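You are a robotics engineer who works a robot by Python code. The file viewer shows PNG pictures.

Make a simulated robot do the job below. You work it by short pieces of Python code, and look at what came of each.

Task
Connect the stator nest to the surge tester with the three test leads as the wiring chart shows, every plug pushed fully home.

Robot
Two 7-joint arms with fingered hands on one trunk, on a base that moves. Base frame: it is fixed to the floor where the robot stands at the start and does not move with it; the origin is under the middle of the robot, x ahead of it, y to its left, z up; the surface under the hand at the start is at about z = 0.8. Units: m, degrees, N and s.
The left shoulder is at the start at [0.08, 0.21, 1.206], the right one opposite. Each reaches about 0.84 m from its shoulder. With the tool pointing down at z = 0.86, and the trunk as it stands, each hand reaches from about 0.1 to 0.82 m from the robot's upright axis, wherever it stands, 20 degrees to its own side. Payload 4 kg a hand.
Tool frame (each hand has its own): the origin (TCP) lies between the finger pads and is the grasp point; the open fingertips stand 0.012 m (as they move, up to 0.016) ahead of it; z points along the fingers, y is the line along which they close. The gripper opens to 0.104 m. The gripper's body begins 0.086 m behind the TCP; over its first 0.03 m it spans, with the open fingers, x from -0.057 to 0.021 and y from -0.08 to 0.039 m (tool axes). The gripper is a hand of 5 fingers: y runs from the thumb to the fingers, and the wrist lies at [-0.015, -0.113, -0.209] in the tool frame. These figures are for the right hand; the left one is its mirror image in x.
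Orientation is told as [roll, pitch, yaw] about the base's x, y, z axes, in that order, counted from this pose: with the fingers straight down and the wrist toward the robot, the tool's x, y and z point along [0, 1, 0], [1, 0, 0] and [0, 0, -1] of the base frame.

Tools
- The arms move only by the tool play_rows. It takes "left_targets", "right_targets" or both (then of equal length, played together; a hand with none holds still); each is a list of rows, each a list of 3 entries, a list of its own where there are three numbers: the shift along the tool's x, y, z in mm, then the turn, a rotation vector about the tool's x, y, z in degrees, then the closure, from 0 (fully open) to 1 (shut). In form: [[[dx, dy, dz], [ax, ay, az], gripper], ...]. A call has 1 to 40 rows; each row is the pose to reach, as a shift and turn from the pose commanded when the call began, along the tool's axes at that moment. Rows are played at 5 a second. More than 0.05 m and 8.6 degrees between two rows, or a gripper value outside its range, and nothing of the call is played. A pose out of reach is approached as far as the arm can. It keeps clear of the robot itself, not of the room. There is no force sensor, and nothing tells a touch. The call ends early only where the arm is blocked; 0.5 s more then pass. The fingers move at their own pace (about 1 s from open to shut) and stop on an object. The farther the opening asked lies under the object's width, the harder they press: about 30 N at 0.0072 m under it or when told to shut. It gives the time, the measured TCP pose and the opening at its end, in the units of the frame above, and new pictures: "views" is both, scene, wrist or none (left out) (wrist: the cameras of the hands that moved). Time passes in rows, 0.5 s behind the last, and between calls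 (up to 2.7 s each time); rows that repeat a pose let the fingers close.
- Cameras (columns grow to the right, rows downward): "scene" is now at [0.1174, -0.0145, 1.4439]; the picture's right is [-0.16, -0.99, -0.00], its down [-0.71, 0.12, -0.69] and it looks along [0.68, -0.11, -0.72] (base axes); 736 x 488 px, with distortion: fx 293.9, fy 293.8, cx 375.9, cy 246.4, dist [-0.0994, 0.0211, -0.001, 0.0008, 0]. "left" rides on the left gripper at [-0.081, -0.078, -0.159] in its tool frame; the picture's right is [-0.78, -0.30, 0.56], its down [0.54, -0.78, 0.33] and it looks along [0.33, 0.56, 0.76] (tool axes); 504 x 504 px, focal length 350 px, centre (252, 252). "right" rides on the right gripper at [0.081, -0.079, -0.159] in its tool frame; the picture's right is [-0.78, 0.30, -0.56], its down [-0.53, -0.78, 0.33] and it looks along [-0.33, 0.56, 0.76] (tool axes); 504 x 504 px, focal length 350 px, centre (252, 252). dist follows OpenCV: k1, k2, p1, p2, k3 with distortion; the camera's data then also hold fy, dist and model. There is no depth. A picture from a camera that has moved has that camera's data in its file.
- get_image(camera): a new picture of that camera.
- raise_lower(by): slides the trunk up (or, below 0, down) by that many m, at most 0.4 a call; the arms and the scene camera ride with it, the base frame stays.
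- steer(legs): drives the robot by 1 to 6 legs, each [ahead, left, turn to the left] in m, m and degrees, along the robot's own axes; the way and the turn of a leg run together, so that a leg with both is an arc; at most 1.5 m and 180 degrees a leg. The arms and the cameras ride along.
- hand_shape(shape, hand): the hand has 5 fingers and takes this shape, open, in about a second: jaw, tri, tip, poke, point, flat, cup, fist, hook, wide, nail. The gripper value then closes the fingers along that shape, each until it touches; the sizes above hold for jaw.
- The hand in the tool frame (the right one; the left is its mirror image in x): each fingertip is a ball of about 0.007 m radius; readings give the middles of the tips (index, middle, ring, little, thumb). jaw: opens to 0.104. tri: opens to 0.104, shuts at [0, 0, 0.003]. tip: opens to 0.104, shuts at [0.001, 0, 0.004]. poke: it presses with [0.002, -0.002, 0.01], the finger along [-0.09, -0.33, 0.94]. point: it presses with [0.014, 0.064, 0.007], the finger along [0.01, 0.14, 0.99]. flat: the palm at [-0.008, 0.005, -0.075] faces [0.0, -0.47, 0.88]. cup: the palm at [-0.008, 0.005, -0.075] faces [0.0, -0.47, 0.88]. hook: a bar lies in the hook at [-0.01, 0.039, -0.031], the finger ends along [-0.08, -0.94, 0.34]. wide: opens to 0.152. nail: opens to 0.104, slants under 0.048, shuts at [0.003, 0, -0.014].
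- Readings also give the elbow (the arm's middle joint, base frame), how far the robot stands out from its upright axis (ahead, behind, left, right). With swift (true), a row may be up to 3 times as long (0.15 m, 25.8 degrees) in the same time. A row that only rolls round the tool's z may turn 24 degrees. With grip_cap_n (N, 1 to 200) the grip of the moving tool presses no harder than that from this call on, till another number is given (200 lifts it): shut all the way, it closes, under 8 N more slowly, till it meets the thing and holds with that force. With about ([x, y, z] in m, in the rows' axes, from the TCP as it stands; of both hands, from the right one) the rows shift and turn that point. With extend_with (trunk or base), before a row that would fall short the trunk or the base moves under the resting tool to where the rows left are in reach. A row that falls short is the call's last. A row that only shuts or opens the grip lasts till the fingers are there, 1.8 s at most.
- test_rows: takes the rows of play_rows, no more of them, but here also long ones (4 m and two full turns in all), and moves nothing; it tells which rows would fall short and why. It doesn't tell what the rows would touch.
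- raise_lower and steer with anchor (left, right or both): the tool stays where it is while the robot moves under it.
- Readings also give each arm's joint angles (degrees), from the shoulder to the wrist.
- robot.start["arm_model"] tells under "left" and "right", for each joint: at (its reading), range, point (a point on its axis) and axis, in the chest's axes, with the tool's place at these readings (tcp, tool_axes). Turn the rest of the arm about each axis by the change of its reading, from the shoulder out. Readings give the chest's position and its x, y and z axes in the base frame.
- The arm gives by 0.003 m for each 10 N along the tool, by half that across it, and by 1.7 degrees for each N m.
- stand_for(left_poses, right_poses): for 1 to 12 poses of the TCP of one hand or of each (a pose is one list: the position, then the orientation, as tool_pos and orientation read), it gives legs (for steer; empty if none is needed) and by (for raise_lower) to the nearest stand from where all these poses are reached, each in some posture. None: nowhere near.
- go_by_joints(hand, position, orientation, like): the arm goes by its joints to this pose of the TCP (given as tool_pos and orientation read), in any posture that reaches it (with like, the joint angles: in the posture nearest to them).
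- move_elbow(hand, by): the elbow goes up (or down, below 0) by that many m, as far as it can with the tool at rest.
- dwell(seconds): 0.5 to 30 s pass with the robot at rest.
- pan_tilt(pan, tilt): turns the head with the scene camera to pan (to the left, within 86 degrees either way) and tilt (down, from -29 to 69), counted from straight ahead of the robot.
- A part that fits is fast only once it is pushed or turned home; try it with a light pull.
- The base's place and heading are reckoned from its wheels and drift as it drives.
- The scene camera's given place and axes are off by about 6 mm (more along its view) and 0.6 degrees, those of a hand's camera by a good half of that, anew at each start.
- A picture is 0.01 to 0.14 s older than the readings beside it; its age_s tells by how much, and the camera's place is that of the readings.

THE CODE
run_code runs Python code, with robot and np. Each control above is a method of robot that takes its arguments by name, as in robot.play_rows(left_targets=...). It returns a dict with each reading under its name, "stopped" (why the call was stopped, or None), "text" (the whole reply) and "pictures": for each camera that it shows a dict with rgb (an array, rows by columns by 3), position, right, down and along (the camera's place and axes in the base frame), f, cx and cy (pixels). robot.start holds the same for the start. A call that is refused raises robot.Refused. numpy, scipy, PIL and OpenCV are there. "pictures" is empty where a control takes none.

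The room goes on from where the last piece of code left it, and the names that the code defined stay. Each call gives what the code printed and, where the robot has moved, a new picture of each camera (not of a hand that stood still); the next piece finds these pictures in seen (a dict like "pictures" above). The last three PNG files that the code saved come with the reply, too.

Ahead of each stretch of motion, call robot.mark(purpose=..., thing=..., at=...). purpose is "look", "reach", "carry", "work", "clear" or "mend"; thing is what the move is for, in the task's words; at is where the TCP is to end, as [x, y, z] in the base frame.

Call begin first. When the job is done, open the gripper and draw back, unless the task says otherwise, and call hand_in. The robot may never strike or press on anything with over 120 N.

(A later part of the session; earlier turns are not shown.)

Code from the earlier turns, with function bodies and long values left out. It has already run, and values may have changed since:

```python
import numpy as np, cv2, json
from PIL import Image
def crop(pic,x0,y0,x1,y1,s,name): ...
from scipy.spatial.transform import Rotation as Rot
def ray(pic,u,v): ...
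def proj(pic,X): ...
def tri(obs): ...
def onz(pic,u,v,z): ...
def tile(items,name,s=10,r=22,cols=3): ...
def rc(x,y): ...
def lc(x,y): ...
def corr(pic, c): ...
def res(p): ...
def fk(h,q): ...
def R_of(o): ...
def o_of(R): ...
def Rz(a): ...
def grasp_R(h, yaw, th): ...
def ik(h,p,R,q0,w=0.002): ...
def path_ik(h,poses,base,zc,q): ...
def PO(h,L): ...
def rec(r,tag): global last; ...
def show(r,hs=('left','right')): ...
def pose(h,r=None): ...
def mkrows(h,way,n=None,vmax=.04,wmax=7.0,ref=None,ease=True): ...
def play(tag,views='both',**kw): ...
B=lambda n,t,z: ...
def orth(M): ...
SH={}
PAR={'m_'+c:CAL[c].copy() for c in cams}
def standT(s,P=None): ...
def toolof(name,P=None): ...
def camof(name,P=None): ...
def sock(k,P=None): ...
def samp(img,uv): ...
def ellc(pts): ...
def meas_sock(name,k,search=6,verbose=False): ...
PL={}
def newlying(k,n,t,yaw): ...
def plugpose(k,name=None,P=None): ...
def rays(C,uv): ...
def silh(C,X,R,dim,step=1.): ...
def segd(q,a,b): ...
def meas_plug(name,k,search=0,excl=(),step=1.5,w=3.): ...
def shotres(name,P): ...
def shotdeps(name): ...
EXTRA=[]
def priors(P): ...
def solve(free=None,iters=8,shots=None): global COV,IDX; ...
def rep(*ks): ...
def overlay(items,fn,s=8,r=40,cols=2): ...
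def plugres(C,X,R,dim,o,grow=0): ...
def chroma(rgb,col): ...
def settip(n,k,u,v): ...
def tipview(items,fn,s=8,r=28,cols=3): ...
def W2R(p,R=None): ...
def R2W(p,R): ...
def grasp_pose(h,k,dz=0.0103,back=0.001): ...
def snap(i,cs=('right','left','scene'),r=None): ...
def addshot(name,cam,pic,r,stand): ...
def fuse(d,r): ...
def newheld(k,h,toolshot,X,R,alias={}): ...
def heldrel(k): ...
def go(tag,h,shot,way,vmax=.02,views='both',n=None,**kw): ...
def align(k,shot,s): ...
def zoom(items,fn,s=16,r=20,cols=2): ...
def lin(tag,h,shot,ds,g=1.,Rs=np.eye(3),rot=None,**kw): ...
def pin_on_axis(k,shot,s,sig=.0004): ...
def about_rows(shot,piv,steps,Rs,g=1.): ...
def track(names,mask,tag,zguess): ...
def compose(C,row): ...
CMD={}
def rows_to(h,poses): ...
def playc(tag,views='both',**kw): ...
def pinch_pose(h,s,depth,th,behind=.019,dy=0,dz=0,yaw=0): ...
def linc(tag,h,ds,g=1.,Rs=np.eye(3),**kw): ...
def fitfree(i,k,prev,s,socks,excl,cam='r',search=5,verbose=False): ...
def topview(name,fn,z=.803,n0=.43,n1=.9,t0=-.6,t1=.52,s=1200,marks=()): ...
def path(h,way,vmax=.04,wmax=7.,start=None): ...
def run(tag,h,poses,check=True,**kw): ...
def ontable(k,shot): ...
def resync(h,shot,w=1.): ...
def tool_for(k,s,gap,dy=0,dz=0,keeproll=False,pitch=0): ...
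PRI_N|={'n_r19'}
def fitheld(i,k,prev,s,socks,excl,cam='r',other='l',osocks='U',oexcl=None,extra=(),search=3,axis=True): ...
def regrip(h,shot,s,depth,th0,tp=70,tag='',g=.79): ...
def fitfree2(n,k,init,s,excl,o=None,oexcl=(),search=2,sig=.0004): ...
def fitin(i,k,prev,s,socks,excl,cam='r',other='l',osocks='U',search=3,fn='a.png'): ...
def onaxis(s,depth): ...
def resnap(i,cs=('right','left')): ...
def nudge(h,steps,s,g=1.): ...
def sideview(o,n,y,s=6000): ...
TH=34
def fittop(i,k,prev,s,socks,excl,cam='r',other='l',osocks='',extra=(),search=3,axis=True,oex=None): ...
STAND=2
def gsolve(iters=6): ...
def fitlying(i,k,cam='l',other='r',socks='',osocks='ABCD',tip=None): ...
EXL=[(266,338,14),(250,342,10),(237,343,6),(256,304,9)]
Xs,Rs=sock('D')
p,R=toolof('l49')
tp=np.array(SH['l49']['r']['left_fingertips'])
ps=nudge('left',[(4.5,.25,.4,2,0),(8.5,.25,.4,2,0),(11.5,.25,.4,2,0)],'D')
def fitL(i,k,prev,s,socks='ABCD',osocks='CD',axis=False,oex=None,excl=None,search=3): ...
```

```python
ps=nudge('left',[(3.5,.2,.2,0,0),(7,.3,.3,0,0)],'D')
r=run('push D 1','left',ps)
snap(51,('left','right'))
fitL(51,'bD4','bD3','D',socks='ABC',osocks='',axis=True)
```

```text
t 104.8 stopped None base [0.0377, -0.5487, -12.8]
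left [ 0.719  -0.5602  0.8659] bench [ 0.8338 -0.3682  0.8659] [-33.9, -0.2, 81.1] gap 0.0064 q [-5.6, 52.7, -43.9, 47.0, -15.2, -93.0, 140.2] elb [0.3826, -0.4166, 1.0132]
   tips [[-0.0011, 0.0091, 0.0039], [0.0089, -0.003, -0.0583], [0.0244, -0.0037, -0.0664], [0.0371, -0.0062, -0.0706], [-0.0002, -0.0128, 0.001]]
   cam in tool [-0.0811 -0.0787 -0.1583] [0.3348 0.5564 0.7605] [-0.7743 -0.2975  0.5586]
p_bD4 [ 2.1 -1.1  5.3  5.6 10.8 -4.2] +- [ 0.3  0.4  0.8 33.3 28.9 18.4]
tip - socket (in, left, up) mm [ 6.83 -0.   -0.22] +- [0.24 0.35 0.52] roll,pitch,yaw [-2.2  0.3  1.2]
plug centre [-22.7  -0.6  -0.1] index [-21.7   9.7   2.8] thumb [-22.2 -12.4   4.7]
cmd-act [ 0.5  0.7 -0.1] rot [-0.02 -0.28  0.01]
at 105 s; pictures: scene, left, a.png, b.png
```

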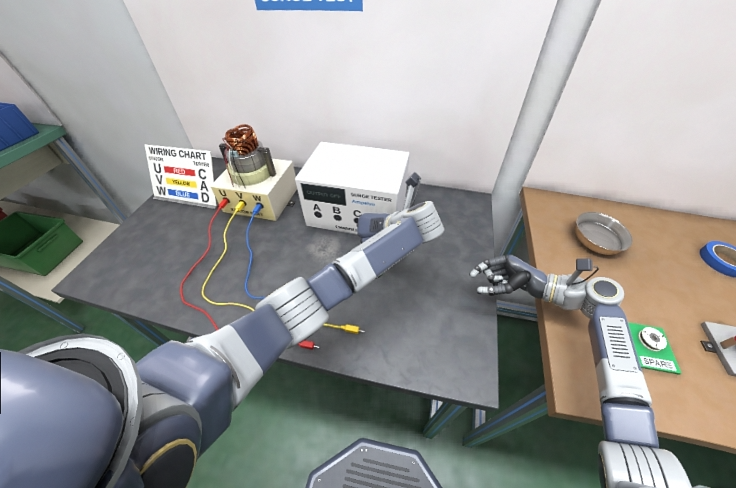

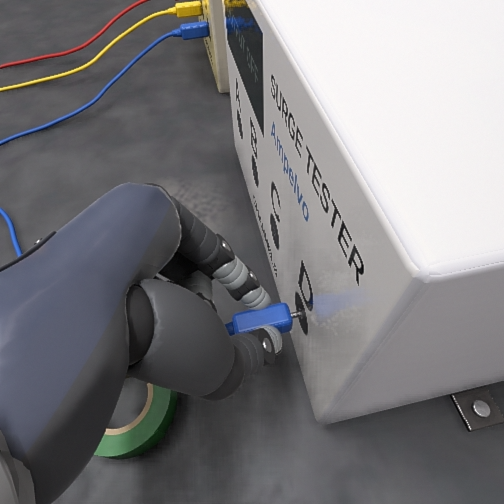

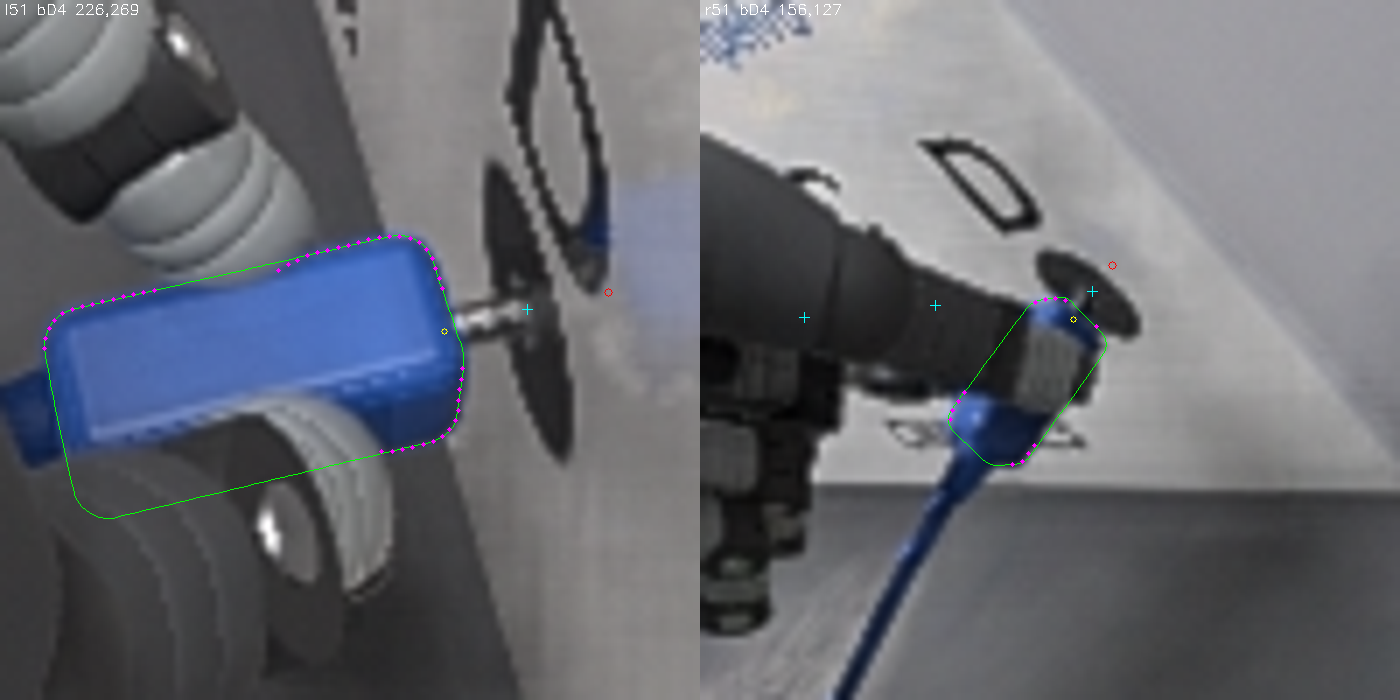

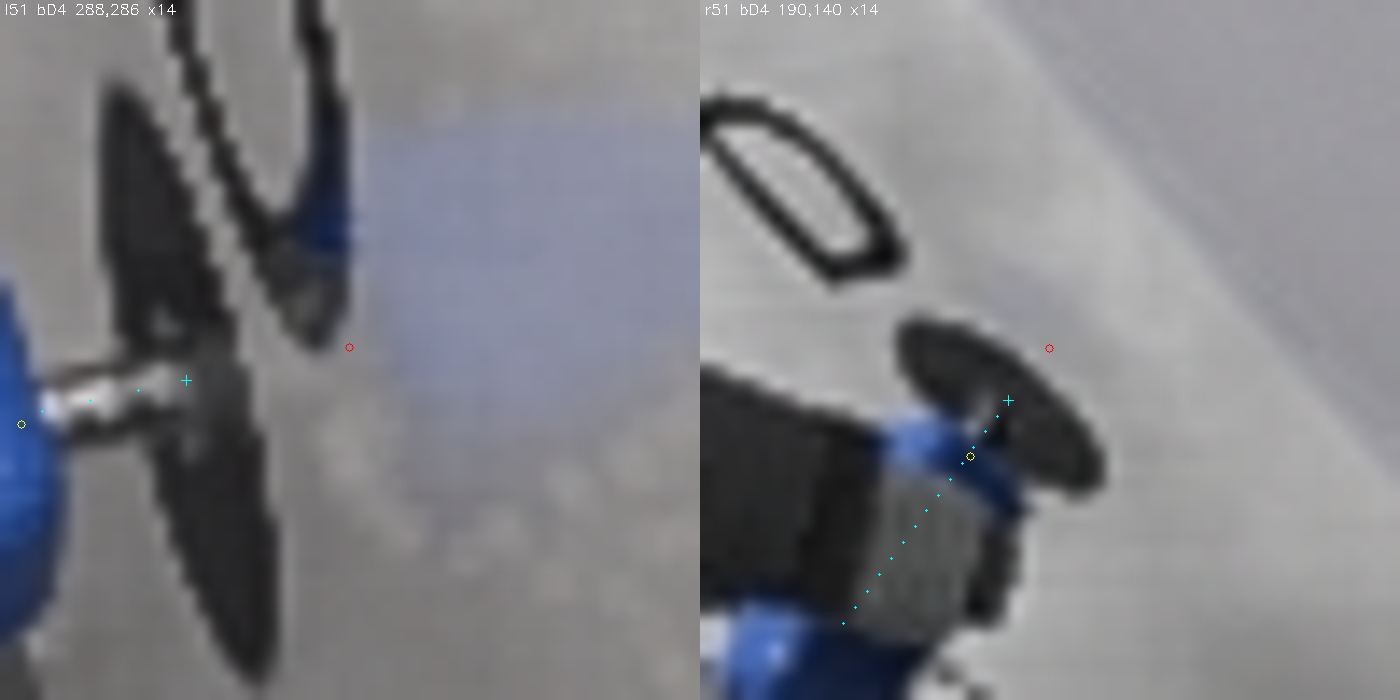

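```python
ps=nudge('left',[(4,-.4,0,0,0),(7.5,-1.0,0,0,0)],'D')
r=run('push D 2','left',ps)
snap(52,('left','right'))
fitL(52,'bD5','bD4','D',socks='ABC',osocks='',axis=True)
```

```text
t 105.7 stopped None base [0.0376, -0.5487, -12.8]
left [ 0.7231 -0.5606  0.8652] bench [ 0.8379 -0.3676  0.8652] [-33.6, -0.1, 81.2] gap 0.0065 q [-6.5, 54.0, -43.4, 44.4, -14.7, -91.9, 140.2] elb [0.3852, -0.4204, 1.0189]
   tips [[-0.0013, 0.0093, 0.0042], [0.0089, -0.003, -0.0583], [0.0244, -0.0037, -0.0664], [0.0371, -0.0062, -0.0706], [0.0008, -0.013, 0.0021]]
   cam in tool [-0.082  -0.0789 -0.1578] [0.3332 0.5586 0.7596] [-0.7761 -0.2948  0.5574]
p_bD5 [ 2.6 -1.1  4.6 14.8 10.  10.7] +- [ 0.3  0.4  0.7 33.4 28.9 18. ]
tip - socket (in, left, up) mm [11.5   0.37 -0.32] +- [0.24 0.38 0.58] roll,pitch,yaw [-1.3  1.1  1.9]
plug centre [-18.   -0.6   0.2] index [-15.9  10.    2.8] thumb [-16.8 -12.5   3.3]
cmd-act [ 2.5 -0.4 -0.2] rot [-0.1  -0.49 -0.14]
at 106 s; pictures: scene, left, a.png, b.png
```

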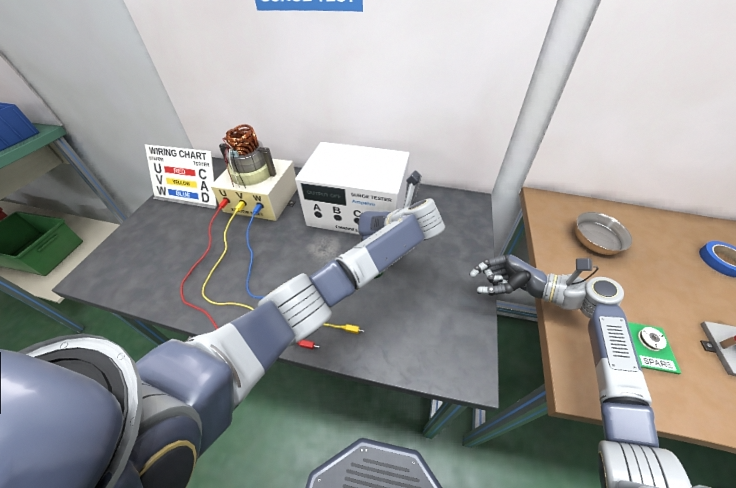

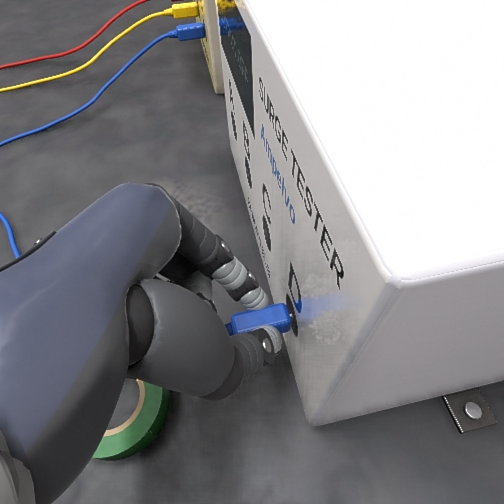

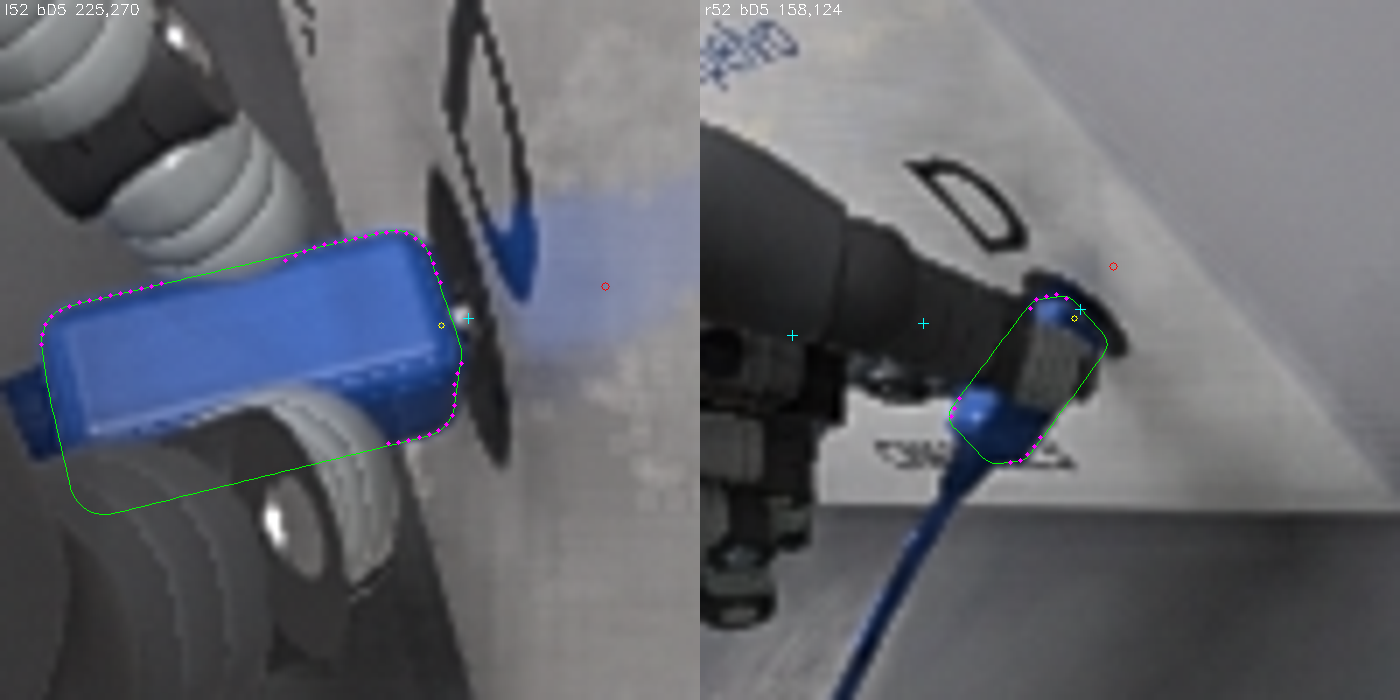

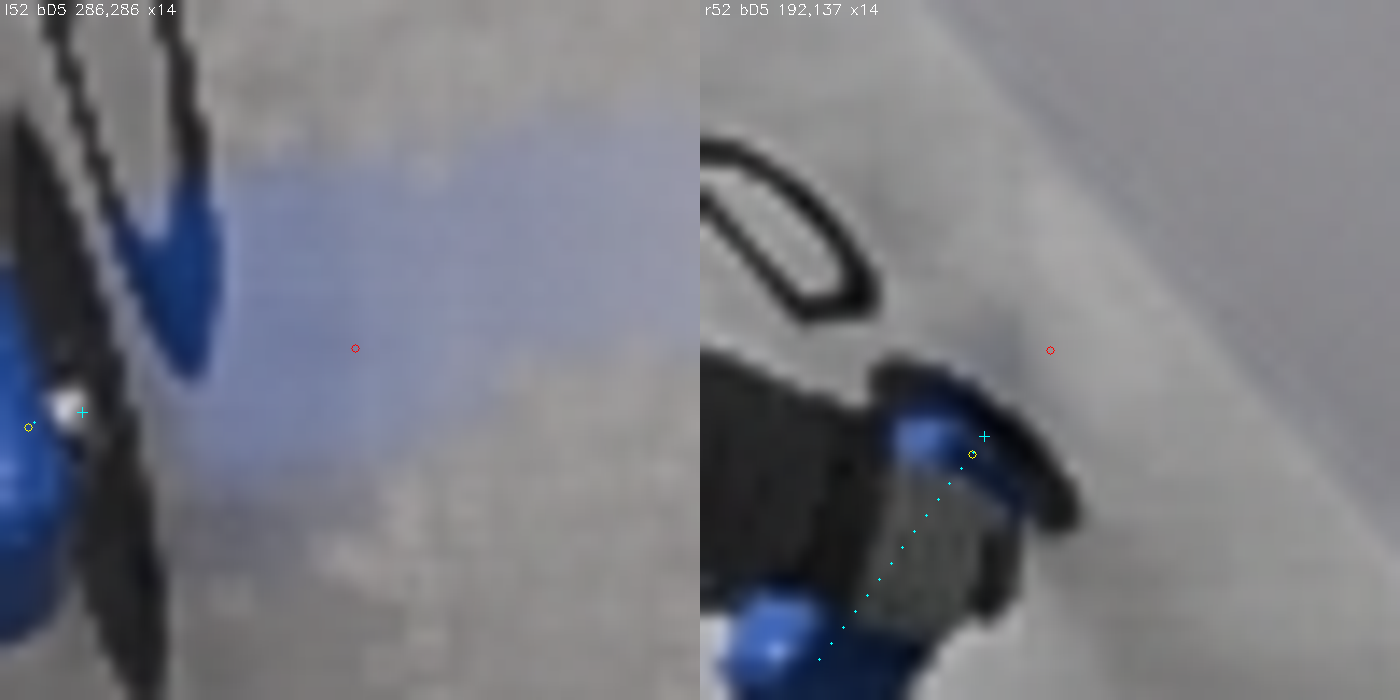

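```python
ps=nudge('left',[(2.5,-.3,0,0,0),(5,-.9,0,0,0)],'D')
r=run('push D 3','left',ps,grip_cap_n=200)
snap(53,('left','right'))
fitL(53,'bD6','bD5','D',socks='ABC',osocks='',axis=True)
```

```text
t 106.3 stopped None base [0.0377, -0.5487, -12.8]
left [ 0.7251 -0.5626  0.8663] bench [ 0.8403 -0.369   0.8663] [-33.5, -0.3, 81.4] gap 0.0062 q [-7.1, 54.7, -43.2, 42.7, -14.6, -91.3, 140.3] elb [0.3878, -0.4289, 1.0222]
   tips [[-0.0004, 0.01, 0.004], [0.0089, -0.003, -0.0583], [0.0244, -0.0037, -0.0664], [0.0371, -0.0062, -0.0706], [0.001, -0.0117, 0.0024]]
   cam in tool [-0.0807 -0.0778 -0.1581] [0.3313 0.5558 0.7624] [-0.7769 -0.298   0.5547]
p_bD6 [  3.3   0.    4.5 -14.1   4.7 -17.3] +- [ 0.3  0.4  0.7 34.8 30.2 18.8]
tip - socket (in, left, up) mm [13.23  0.12 -0.29] +- [0.23 0.4  0.62] roll,pitch,yaw [-2.1  1.4  1. ]
plug centre [-16.3  -0.4   0.4] index [-14.4   9.8   2.9] thumb [-14.5 -12.    3.4]
cmd-act [ 5.1 -0.5 -0.6] rot [-0.16 -0.55 -0.21]
at 106 s; pictures: scene, a.png, b.png
```

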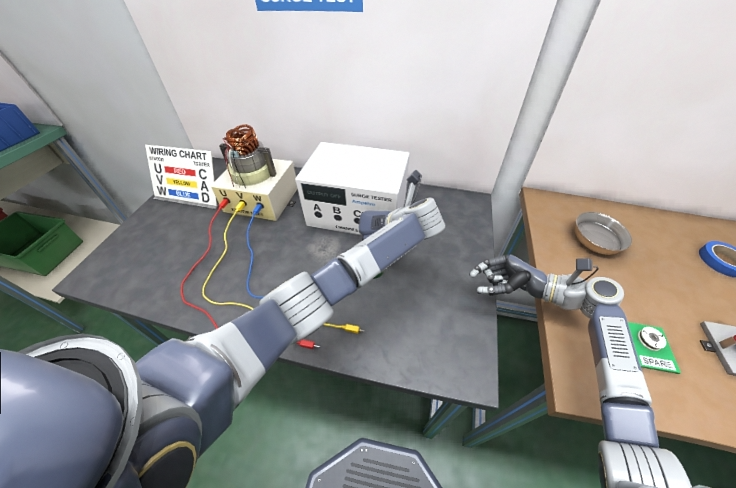

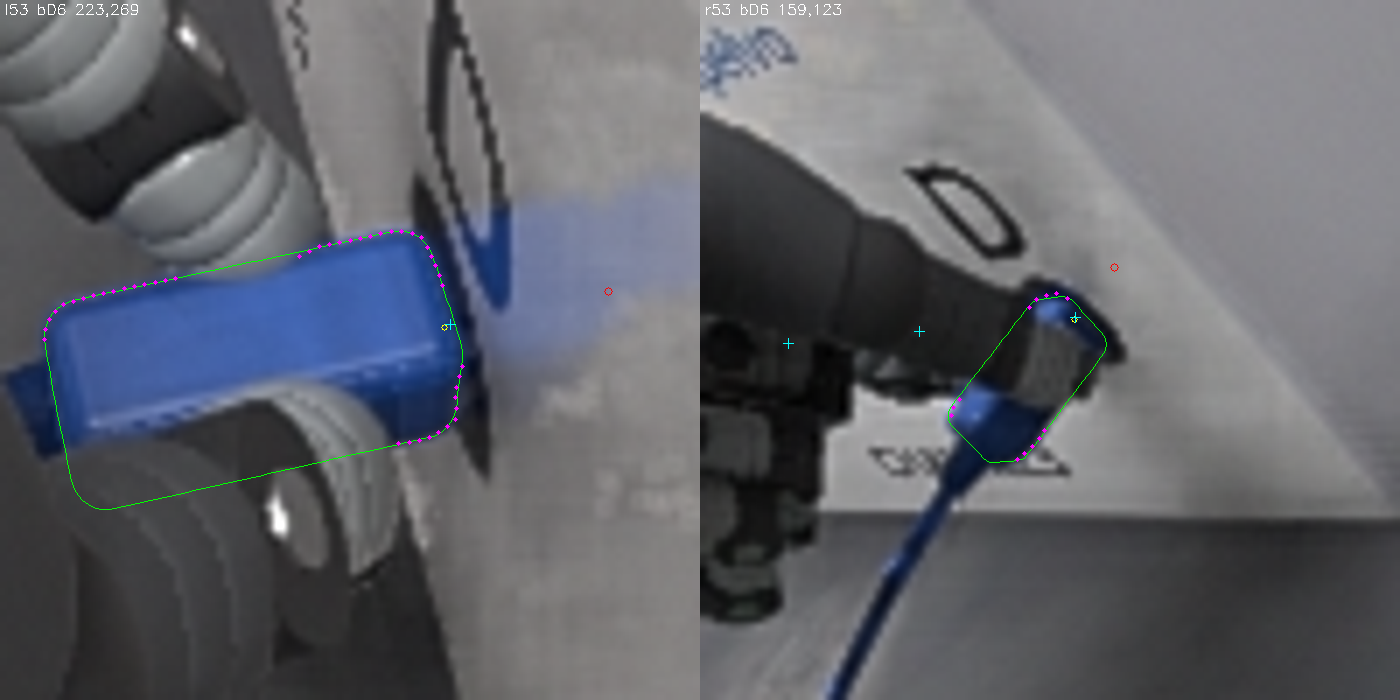

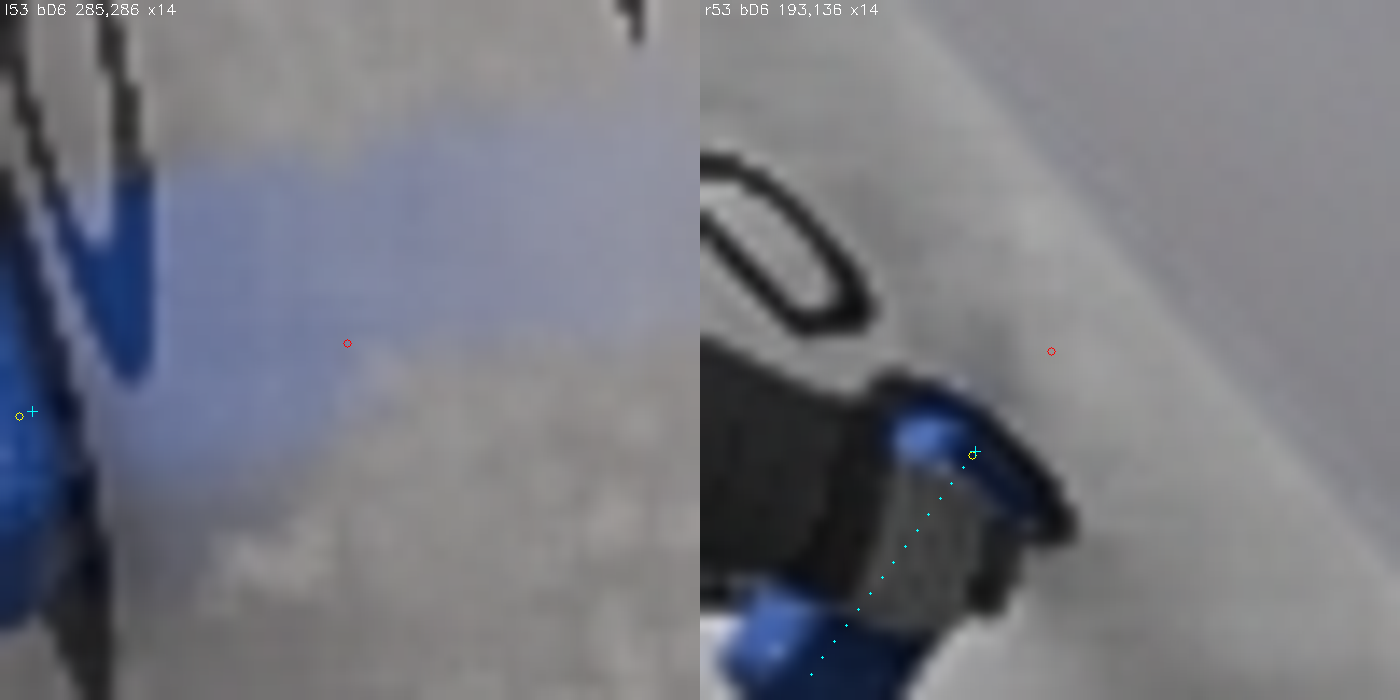

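```python
ps=nudge('left',[(2,-.5,0,0,0),(-4,.8,0.1,0,0),(-9,1.7,0.2,0,0)],'D')
robot.mark(purpose='work',thing="press the blue plug home in D and try it with a light pull",at=W2R(ps[-1][0]).tolist())
r=run('pull D','left',ps)
snap(54,('left','right'))
fitL(54,'bD7','bD6','D',socks='ABC',osocks='',axis=True)
```

```text
t 107.3 stopped None base [0.0381, -0.5489, -12.8]
left [ 0.7249 -0.5623  0.8666] bench [ 0.84   -0.3688  0.8666] [-34.0, -0.2, 81.1] gap 0.0057 q [-6.1, 53.4, -43.4, 45.6, -15.3, -92.0, 140.2] elb [0.386, -0.4206, 1.0153]
   tips [[-0.0004, 0.01, 0.004], [0.0089, -0.003, -0.0583], [0.0244, -0.0037, -0.0664], [0.0371, -0.0062, -0.0706], [0.001, -0.0117, 0.0024]]
   cam in tool [-0.0804 -0.078  -0.1576] [0.3321 0.5539 0.7634] [-0.7768 -0.2987  0.5545]
p_bD7 [  2.4   0.2   5.3  -7.8  -8.7 -13.5] +- [ 0.3  0.3  0.7 34.4 27.  18. ]
tip - socket (in, left, up) mm [13.3   0.09 -0.1 ] +- [0.22 0.4  0.59] roll,pitch,yaw [-2.7  0.3 -0.1]
plug centre [-16.2   0.1   0.1] index [-15.5  10.1   2.8] thumb [-15.7 -11.7   3.3]
cmd-act [-2.7  0.9 -0.2] rot [ 0.01 -0.06  0.1 ]
at 107 s; pictures: scene, a.png, b.png
```

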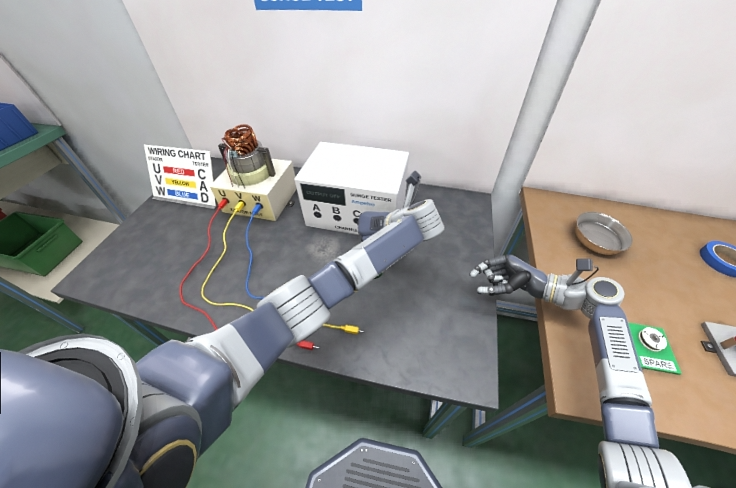

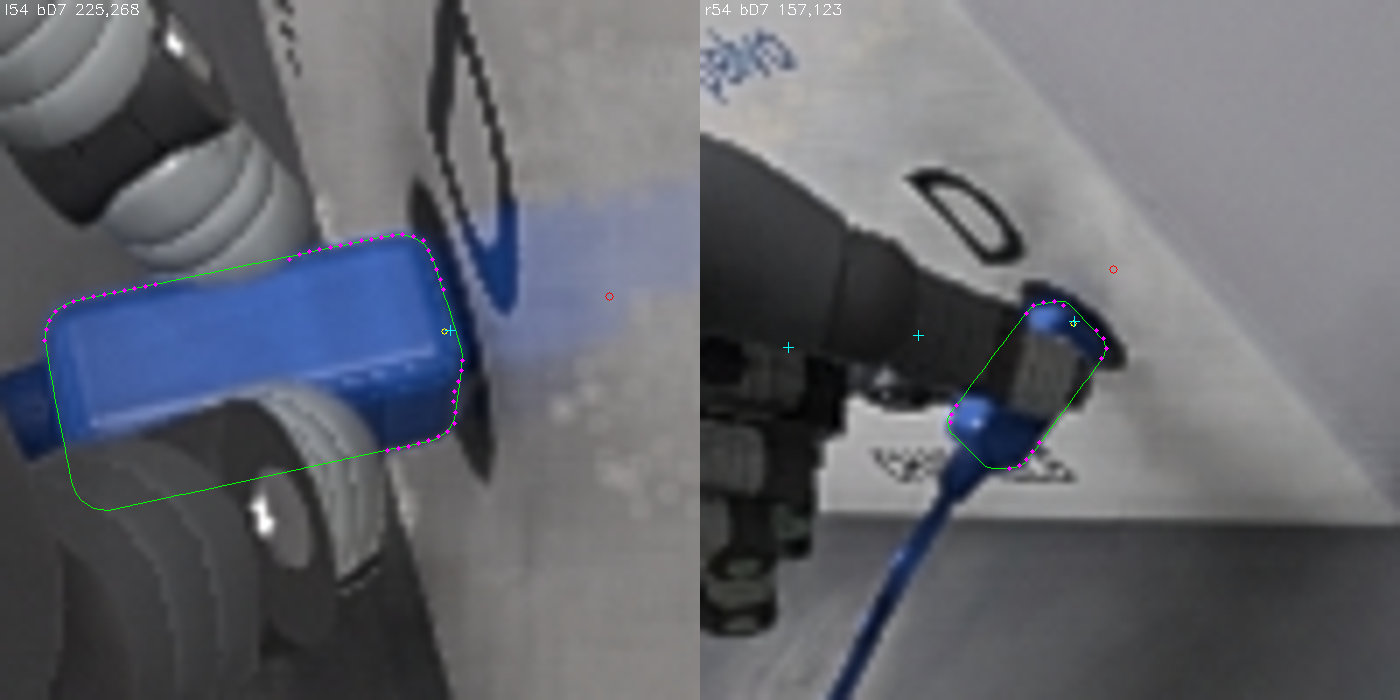

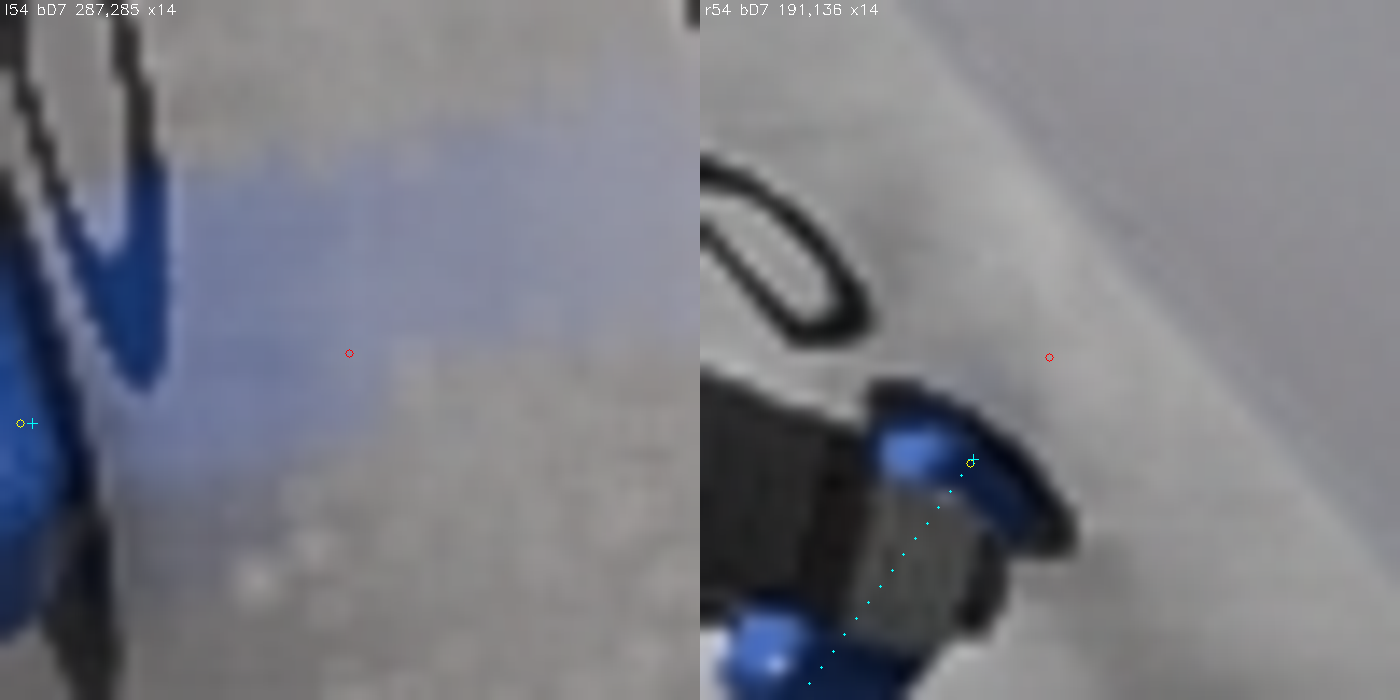

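```python
for k in('yelR','redR'):
    print(k,meas_plug('r54',k,search=3),meas_plug('r47',k,search=3))
overlay([('r54','yelR'),('r54','redR'),('r47','yelR'),('r47','redR')],'a.png',s=6,r=40)
Image.fromarray(camof('r54')['rgb'].astype(np.uint8)).resize((1008,1008),Image.BICUBIC).save('b.png')
topview('r54','c.png')
```

```text
yelR (33, array([0., 1.])) (33, array([0., 0.]))
redR (30, array([0., 1.])) (31, array([0., 0.]))
at 107 s; pictures: a.png, b.png, c.png
```

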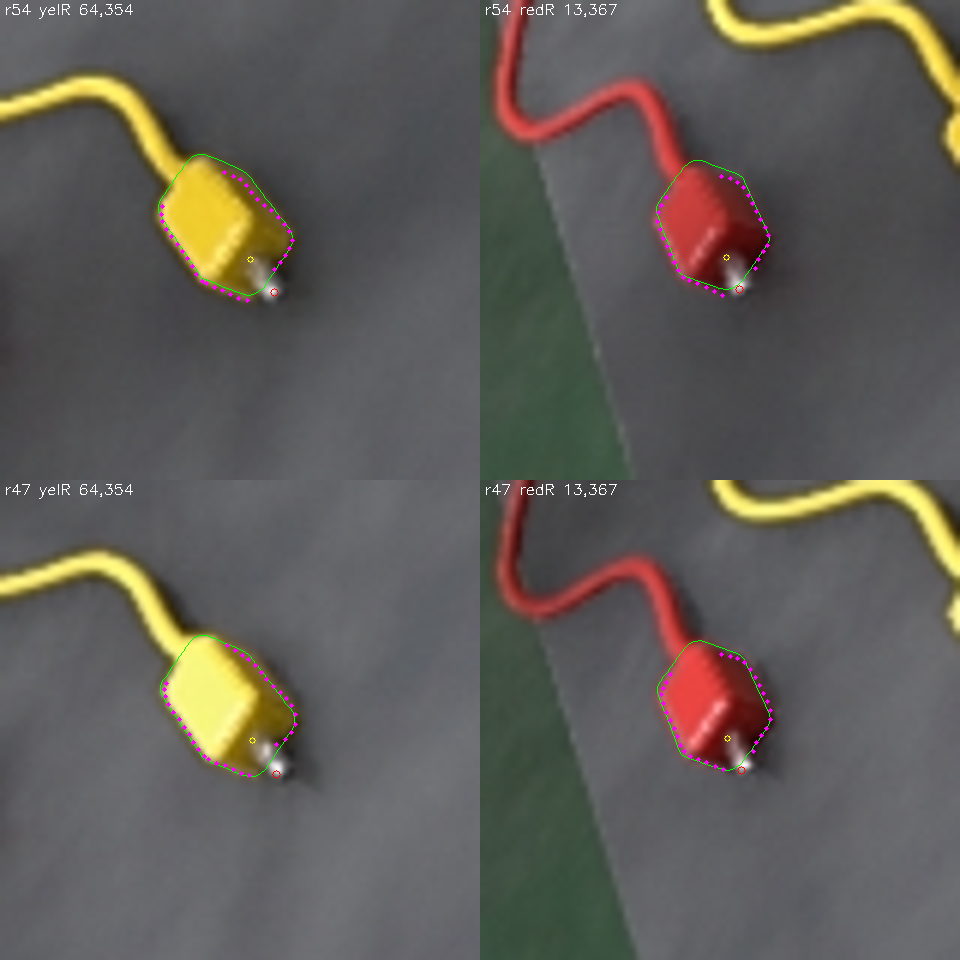

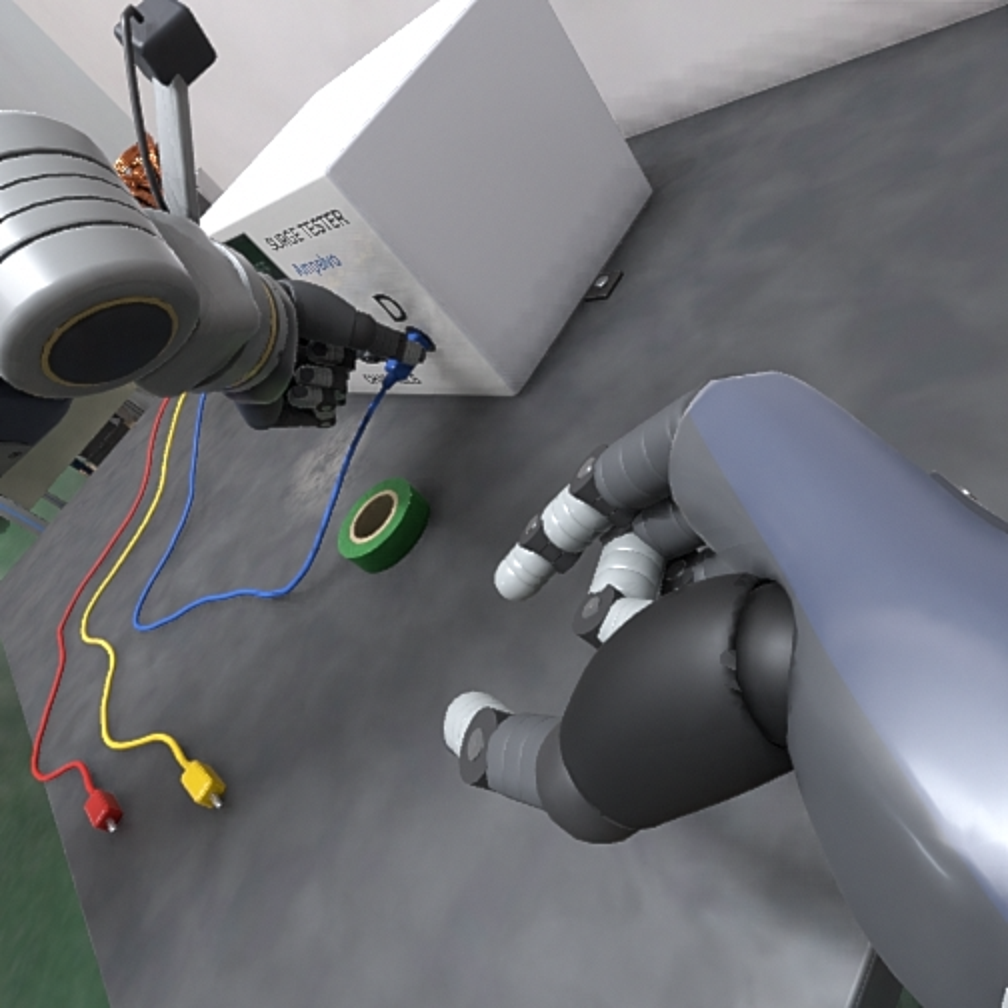

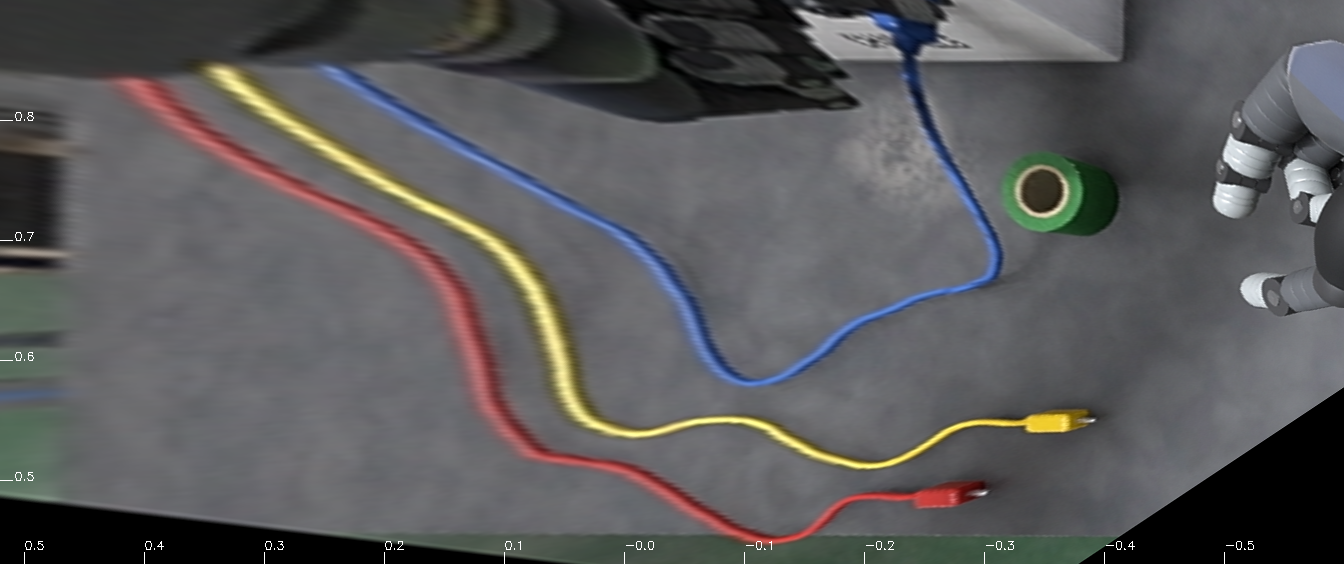

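```python
for s_ in('r54',):
    for k in('yelR','redR'): SH[s_]['plugs'].pop(k,None)
pc,Rc=CMD['left']
pg,Rg=grasp_pose('left','yelR',dz=.0111,back=.001)
ps0=[(pc+[.0015,0,0],Rc,.72)]
way=[(pc+[-.012,0,.026],Rc,.72,.02),
     (np.array([.77,-.364,.90]),grasp_R('left',-12,TH),.72),
     (np.array([.64,-.36,.885]),grasp_R('left',-62,TH),.72),
     (pg+[.012,.002,.04],grasp_R('left',-88,TH),.72),
     (pg+[0,0,.02],Rg,.72,.02)]
ps=path('left',way,vmax=.04,wmax=7.8,start=ps0[0])
print(len(ps));print(np.array([p for p,_,_ in ps]).round(3))
print(robot.test_rows(left_targets=rows_to('left',ps0+ps))['text'])
robot.mark(purpose='clear',thing="let go of the blue plug in D",at=W2R(ps0[0][0]).tolist())
r=run('release D','left',ps0,views='none')
```

```text
15
[[ 0.824 -0.365  0.885]
 [ 0.811 -0.365  0.894]
 [ 0.787 -0.365  0.899]
 [ 0.764 -0.364  0.9  ]
 [ 0.744 -0.363  0.899]
 [ 0.725 -0.362  0.898]
 [ 0.705 -0.362  0.896]
 [ 0.686 -0.361  0.893]
 [ 0.667 -0.36   0.89 ]
 [ 0.647 -0.36   0.886]
 [ 0.625 -0.36   0.881]
 [ 0.6   -0.362  0.873]
 [ 0.578 -0.363  0.862]
 [ 0.562 -0.365  0.849]
 [ 0.552 -0.367  0.832]]
every row is in reach
left fingertips at the last pose, as now bent (base frame): [[0.462, -0.502, 0.83], [0.459, -0.457, 0.876], [0.463, -0.439, 0.874], [0.464, -0.427, 0.871], [0.441, -0.494, 0.831]]
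t 108.6 stopped None base [0.0377, -0.5487, -12.8]
left [ 0.7238 -0.5594  0.8668] bench [ 0.8383 -0.3662  0.8668] [-33.9, -0.3, 80.9] gap 0.0307 q [-5.9, 53.3, -43.4, 45.8, -15.3, -92.1, 140.0] elb [0.3845, -0.4226, 1.0119]
   tips [[-0.0002, 0.0226, 0.0035], [0.0088, -0.0046, -0.0498], [0.025, -0.0056, -0.0585], [0.0366, -0.0078, -0.0643], [0.0001, -0.0225, 0.0031]]
at 109 s; pictures: scene, left
```

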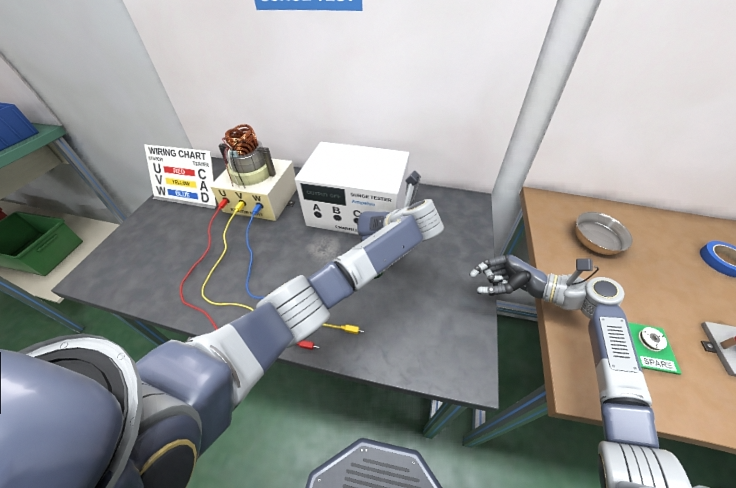

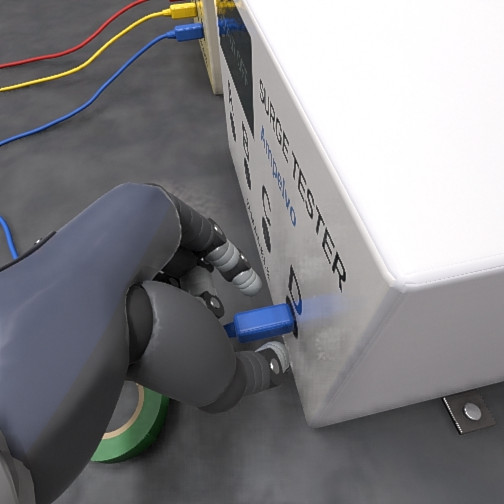

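```python
robot.mark(purpose='reach',thing="yellow lead's free plug",at=W2R(pg).tolist())
r=run('to yelR','left',ps)
snap(55,('left','right'))
PL['yelR2']=('lying',);PAR['p_yelR2']=PAR['p_yelR'].copy()
fitlying(55,'yelR2',cam='l',other='r',socks='',osocks='ABC')
print(PAR['p_yelR'],PAR['p_yelR2'])
```

```text
t 112.1 stopped None base [0.0377, -0.5488, -12.8]
left [ 0.4531 -0.4959  0.8316] bench [ 0.5603 -0.3706  0.8316] [-33.9, 0.3, -13.5] gap 0.031 q [67.7, -15.9, -41.4, 113.2, 33.6, -80.4, -17.7] elb [0.0956, -0.4312, 0.921]
   tips [[-0.0002, 0.0226, 0.0035], [0.0094, -0.0045, -0.048], [0.025, -0.0075, -0.0562], [0.0356, -0.008, -0.0614], [0.0001, -0.0225, 0.0031]]
   cam in tool [-0.0809 -0.0779 -0.1578] [0.3329 0.5582 0.76  ] [-0.7762 -0.2954  0.5569]
p_yelR2 [  552.1  -368.8 -1548.6] +- [0.4 0.6 7.6]
n_l55 [-0.4 -0.3 -1.1 -0.1 -0.1  0.1] +- [0.4 0.6 0.6 2.  2.  2. ]
cmd-act [ 0.76672749 -1.02875936  1.84689599] plug in tool [ 9.68403632  0.60844022 20.23795439] height 0.029252502827413318
[ 0.55238445 -0.36940539 -1.56930036] [ 0.55214865 -0.36879803 -1.54863477]
at 112 s; pictures: scene, left, a.png
```

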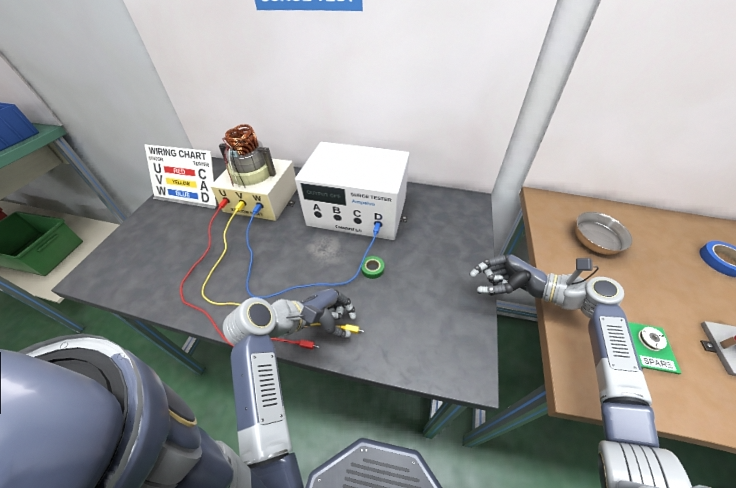

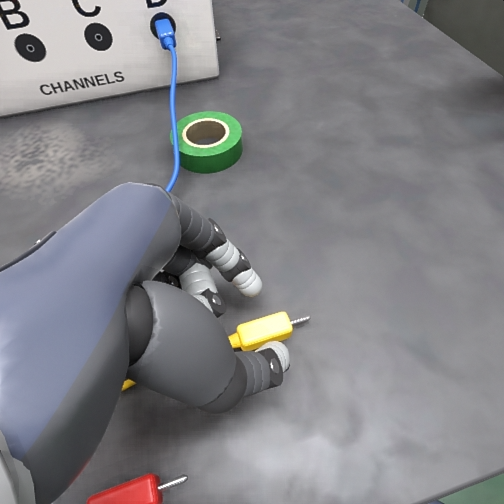

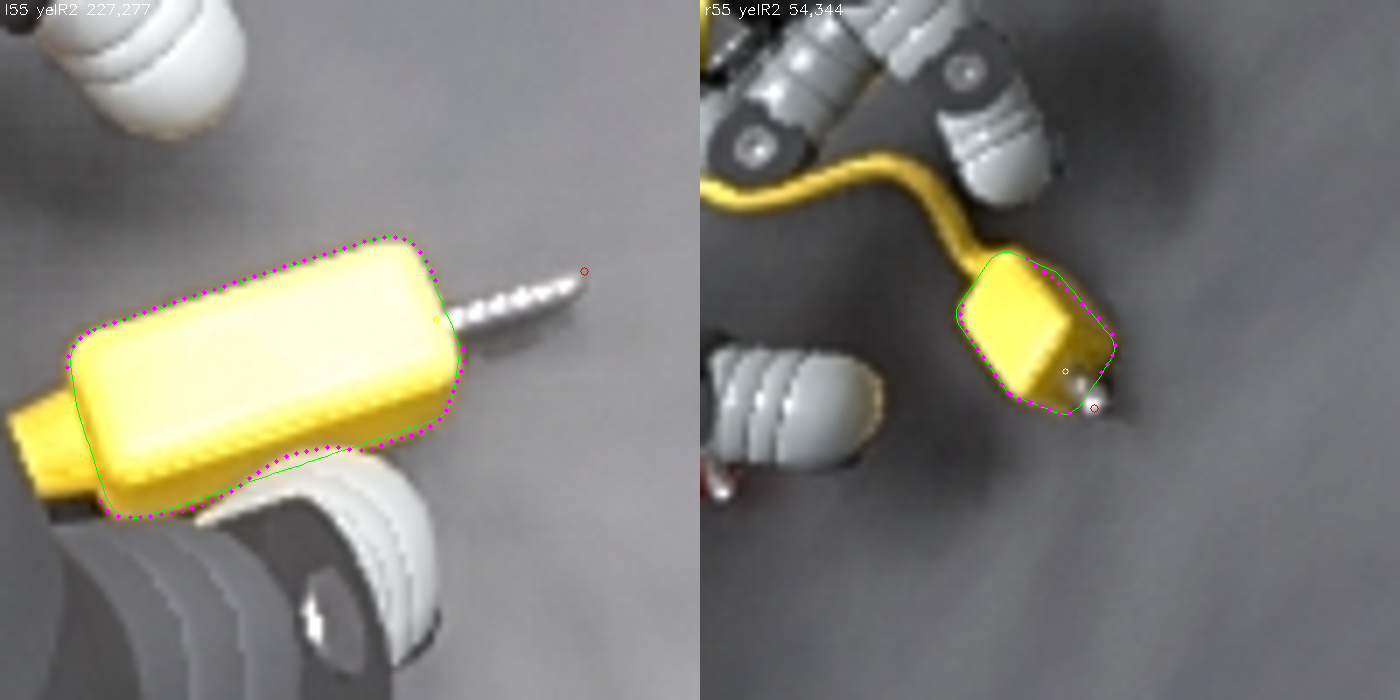

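```python
for kk in 'BC': meas_sock('l55',kk,search=4,verbose=True)
for it in range(2):
    meas_plug('l55','yelR2',excl=[(271,345,11),(260,349,6)]);solve(free={'n_l55','n_r55','p_yelR2'},shots=['l55','r55'],iters=4)
rep('p_yelR2','n_l55');p,R=toolof('l55');print('cmd-act',(CMD['left'][0]-p)*1000,'plug in tool',R.T@(plugpose('yelR2')[0]-p)*1000,'height',p[2]-PAR['zt'][0])
print('plug - tcp (bench)',(plugpose('yelR2')[0]-p)*1000)
for s_ in ('l46','l47'):
    p,R=toolof(s_);print(s_,(plugpose('blueR')[0]-p)*1000,p[2]-PAR['zt'][0],SH[s_]['r']['left_tool_pos'],PAR['n_'+s_][:3]*1000)
print(SH['l55']['r']['left_tool_pos'])
```

```text
l55 B [30.64 48.25] off [-0.4   0.87] grow -0.11 rms 0.04 48
l55 C [98.63 37.28] off [-0.5   0.91] grow -0.18 rms 0.06 48
p_yelR2 [  552.3  -369.2 -1552.6] +- [0.4 0.5 7.8]
n_l55 [-0.3 -0.6 -0.9  0.1 -1.4 -0.9] +- [0.4 0.4 0.4 1.7 1.4 1.4]
cmd-act [ 0.67818987 -0.68443806  1.65975384] plug in tool [ 9.77413072  0.63754815 20.40285317] height 0.029439644979504354
plug - tcp (bench) [  0.58188991  -3.27806416 -22.38598258]
l46 [   5.73726622  -23.34339307 -114.84934047] 0.12190300286694378 [0.5414, -0.3709, 0.9237] [-0.26679202 -0.27177467 -0.31459611]
l47 [-0.19745889 -1.5545484  -4.11416854] 0.011167830936404166 [0.5419, -0.3932, 0.8143] [ 0.34278832  0.01922742 -1.23160521]
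[0.4531, -0.4959, 0.8316]
at 112 s; pictures: none, as the robot has not moved
```

```python
r=linc('down yelR','left',[[.4,-.8,-11],[.5,-1.0,-17.8]],g=.72,views='both')
snap(56,('left','right'));PRI_N.add('n_l56')
for kk in 'BC': meas_sock('l56',kk,search=4)
for it in range(2):
    meas_plug('l56','yelR2',search=2 if it==0 else 0);solve(free={'n_l56'},shots=['l56'],iters=4)
p,R=toolof('l56');e=(plugpose('yelR2')[0]-p)*1000;print('plug - tcp',e,'height',p[2]-PAR['zt'][0])
if abs(e[0])<1.5 and -4<e[1]<-.5 and -5.5<e[2]<-2.5:
    r=linc('close yelR','left',[[0,0,0]],g=1.,grip_cap_n=20);snap(57,('left','right'))
    tile([(camof('l57'),265,320),(camof('r57'),100,390)],'a.png',s=6,r=60,cols=2)
```

```text
t 113.0 stopped None base [0.0377, -0.5487, -12.8]
left [ 0.4519 -0.4975  0.8144] bench [ 0.5595 -0.3724  0.8144] [-33.9, 0.4, -13.4] gap 0.031 q [67.4, -16.9, -40.2, 110.5, 33.8, -78.2, -20.5] elb [0.0907, -0.4354, 0.9216]
   tips [[-0.0002, 0.0226, 0.0035], [0.0094, -0.0045, -0.048], [0.025, -0.0075, -0.0562], [0.0356, -0.008, -0.0614], [0.0001, -0.0225, 0.0031]]
   cam in tool [-0.0808 -0.0774 -0.1579] [0.3326 0.5564 0.7615] [-0.7761 -0.2973  0.5562]
plug - tcp [-0.26668612 -2.85220214 -4.9311877 ] height 0.011984850102251143
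t 114.7 stopped None base [0.0377, -0.5488, -12.8]
left [ 0.4518 -0.4975  0.8146] bench [ 0.5594 -0.3724  0.8146] [-33.9, 0.3, -13.4] gap 0.0092 q [67.3, -16.9, -40.2, 110.6, 33.8, -78.2, -20.4] elb [0.0907, -0.4354, 0.9216]
   tips [[-0.0015, 0.0087, 0.0037], [0.0078, -0.004, -0.0538], [0.0252, -0.0075, -0.0598], [0.0359, -0.0072, -0.066], [-0.0004, -0.0126, 0.0013]]
   cam in tool [-0.081  -0.077  -0.1579] [0.3339 0.555  0.7619] [-0.7759 -0.2972  0.5565]
at 115 s; pictures: scene, left, a.png
```

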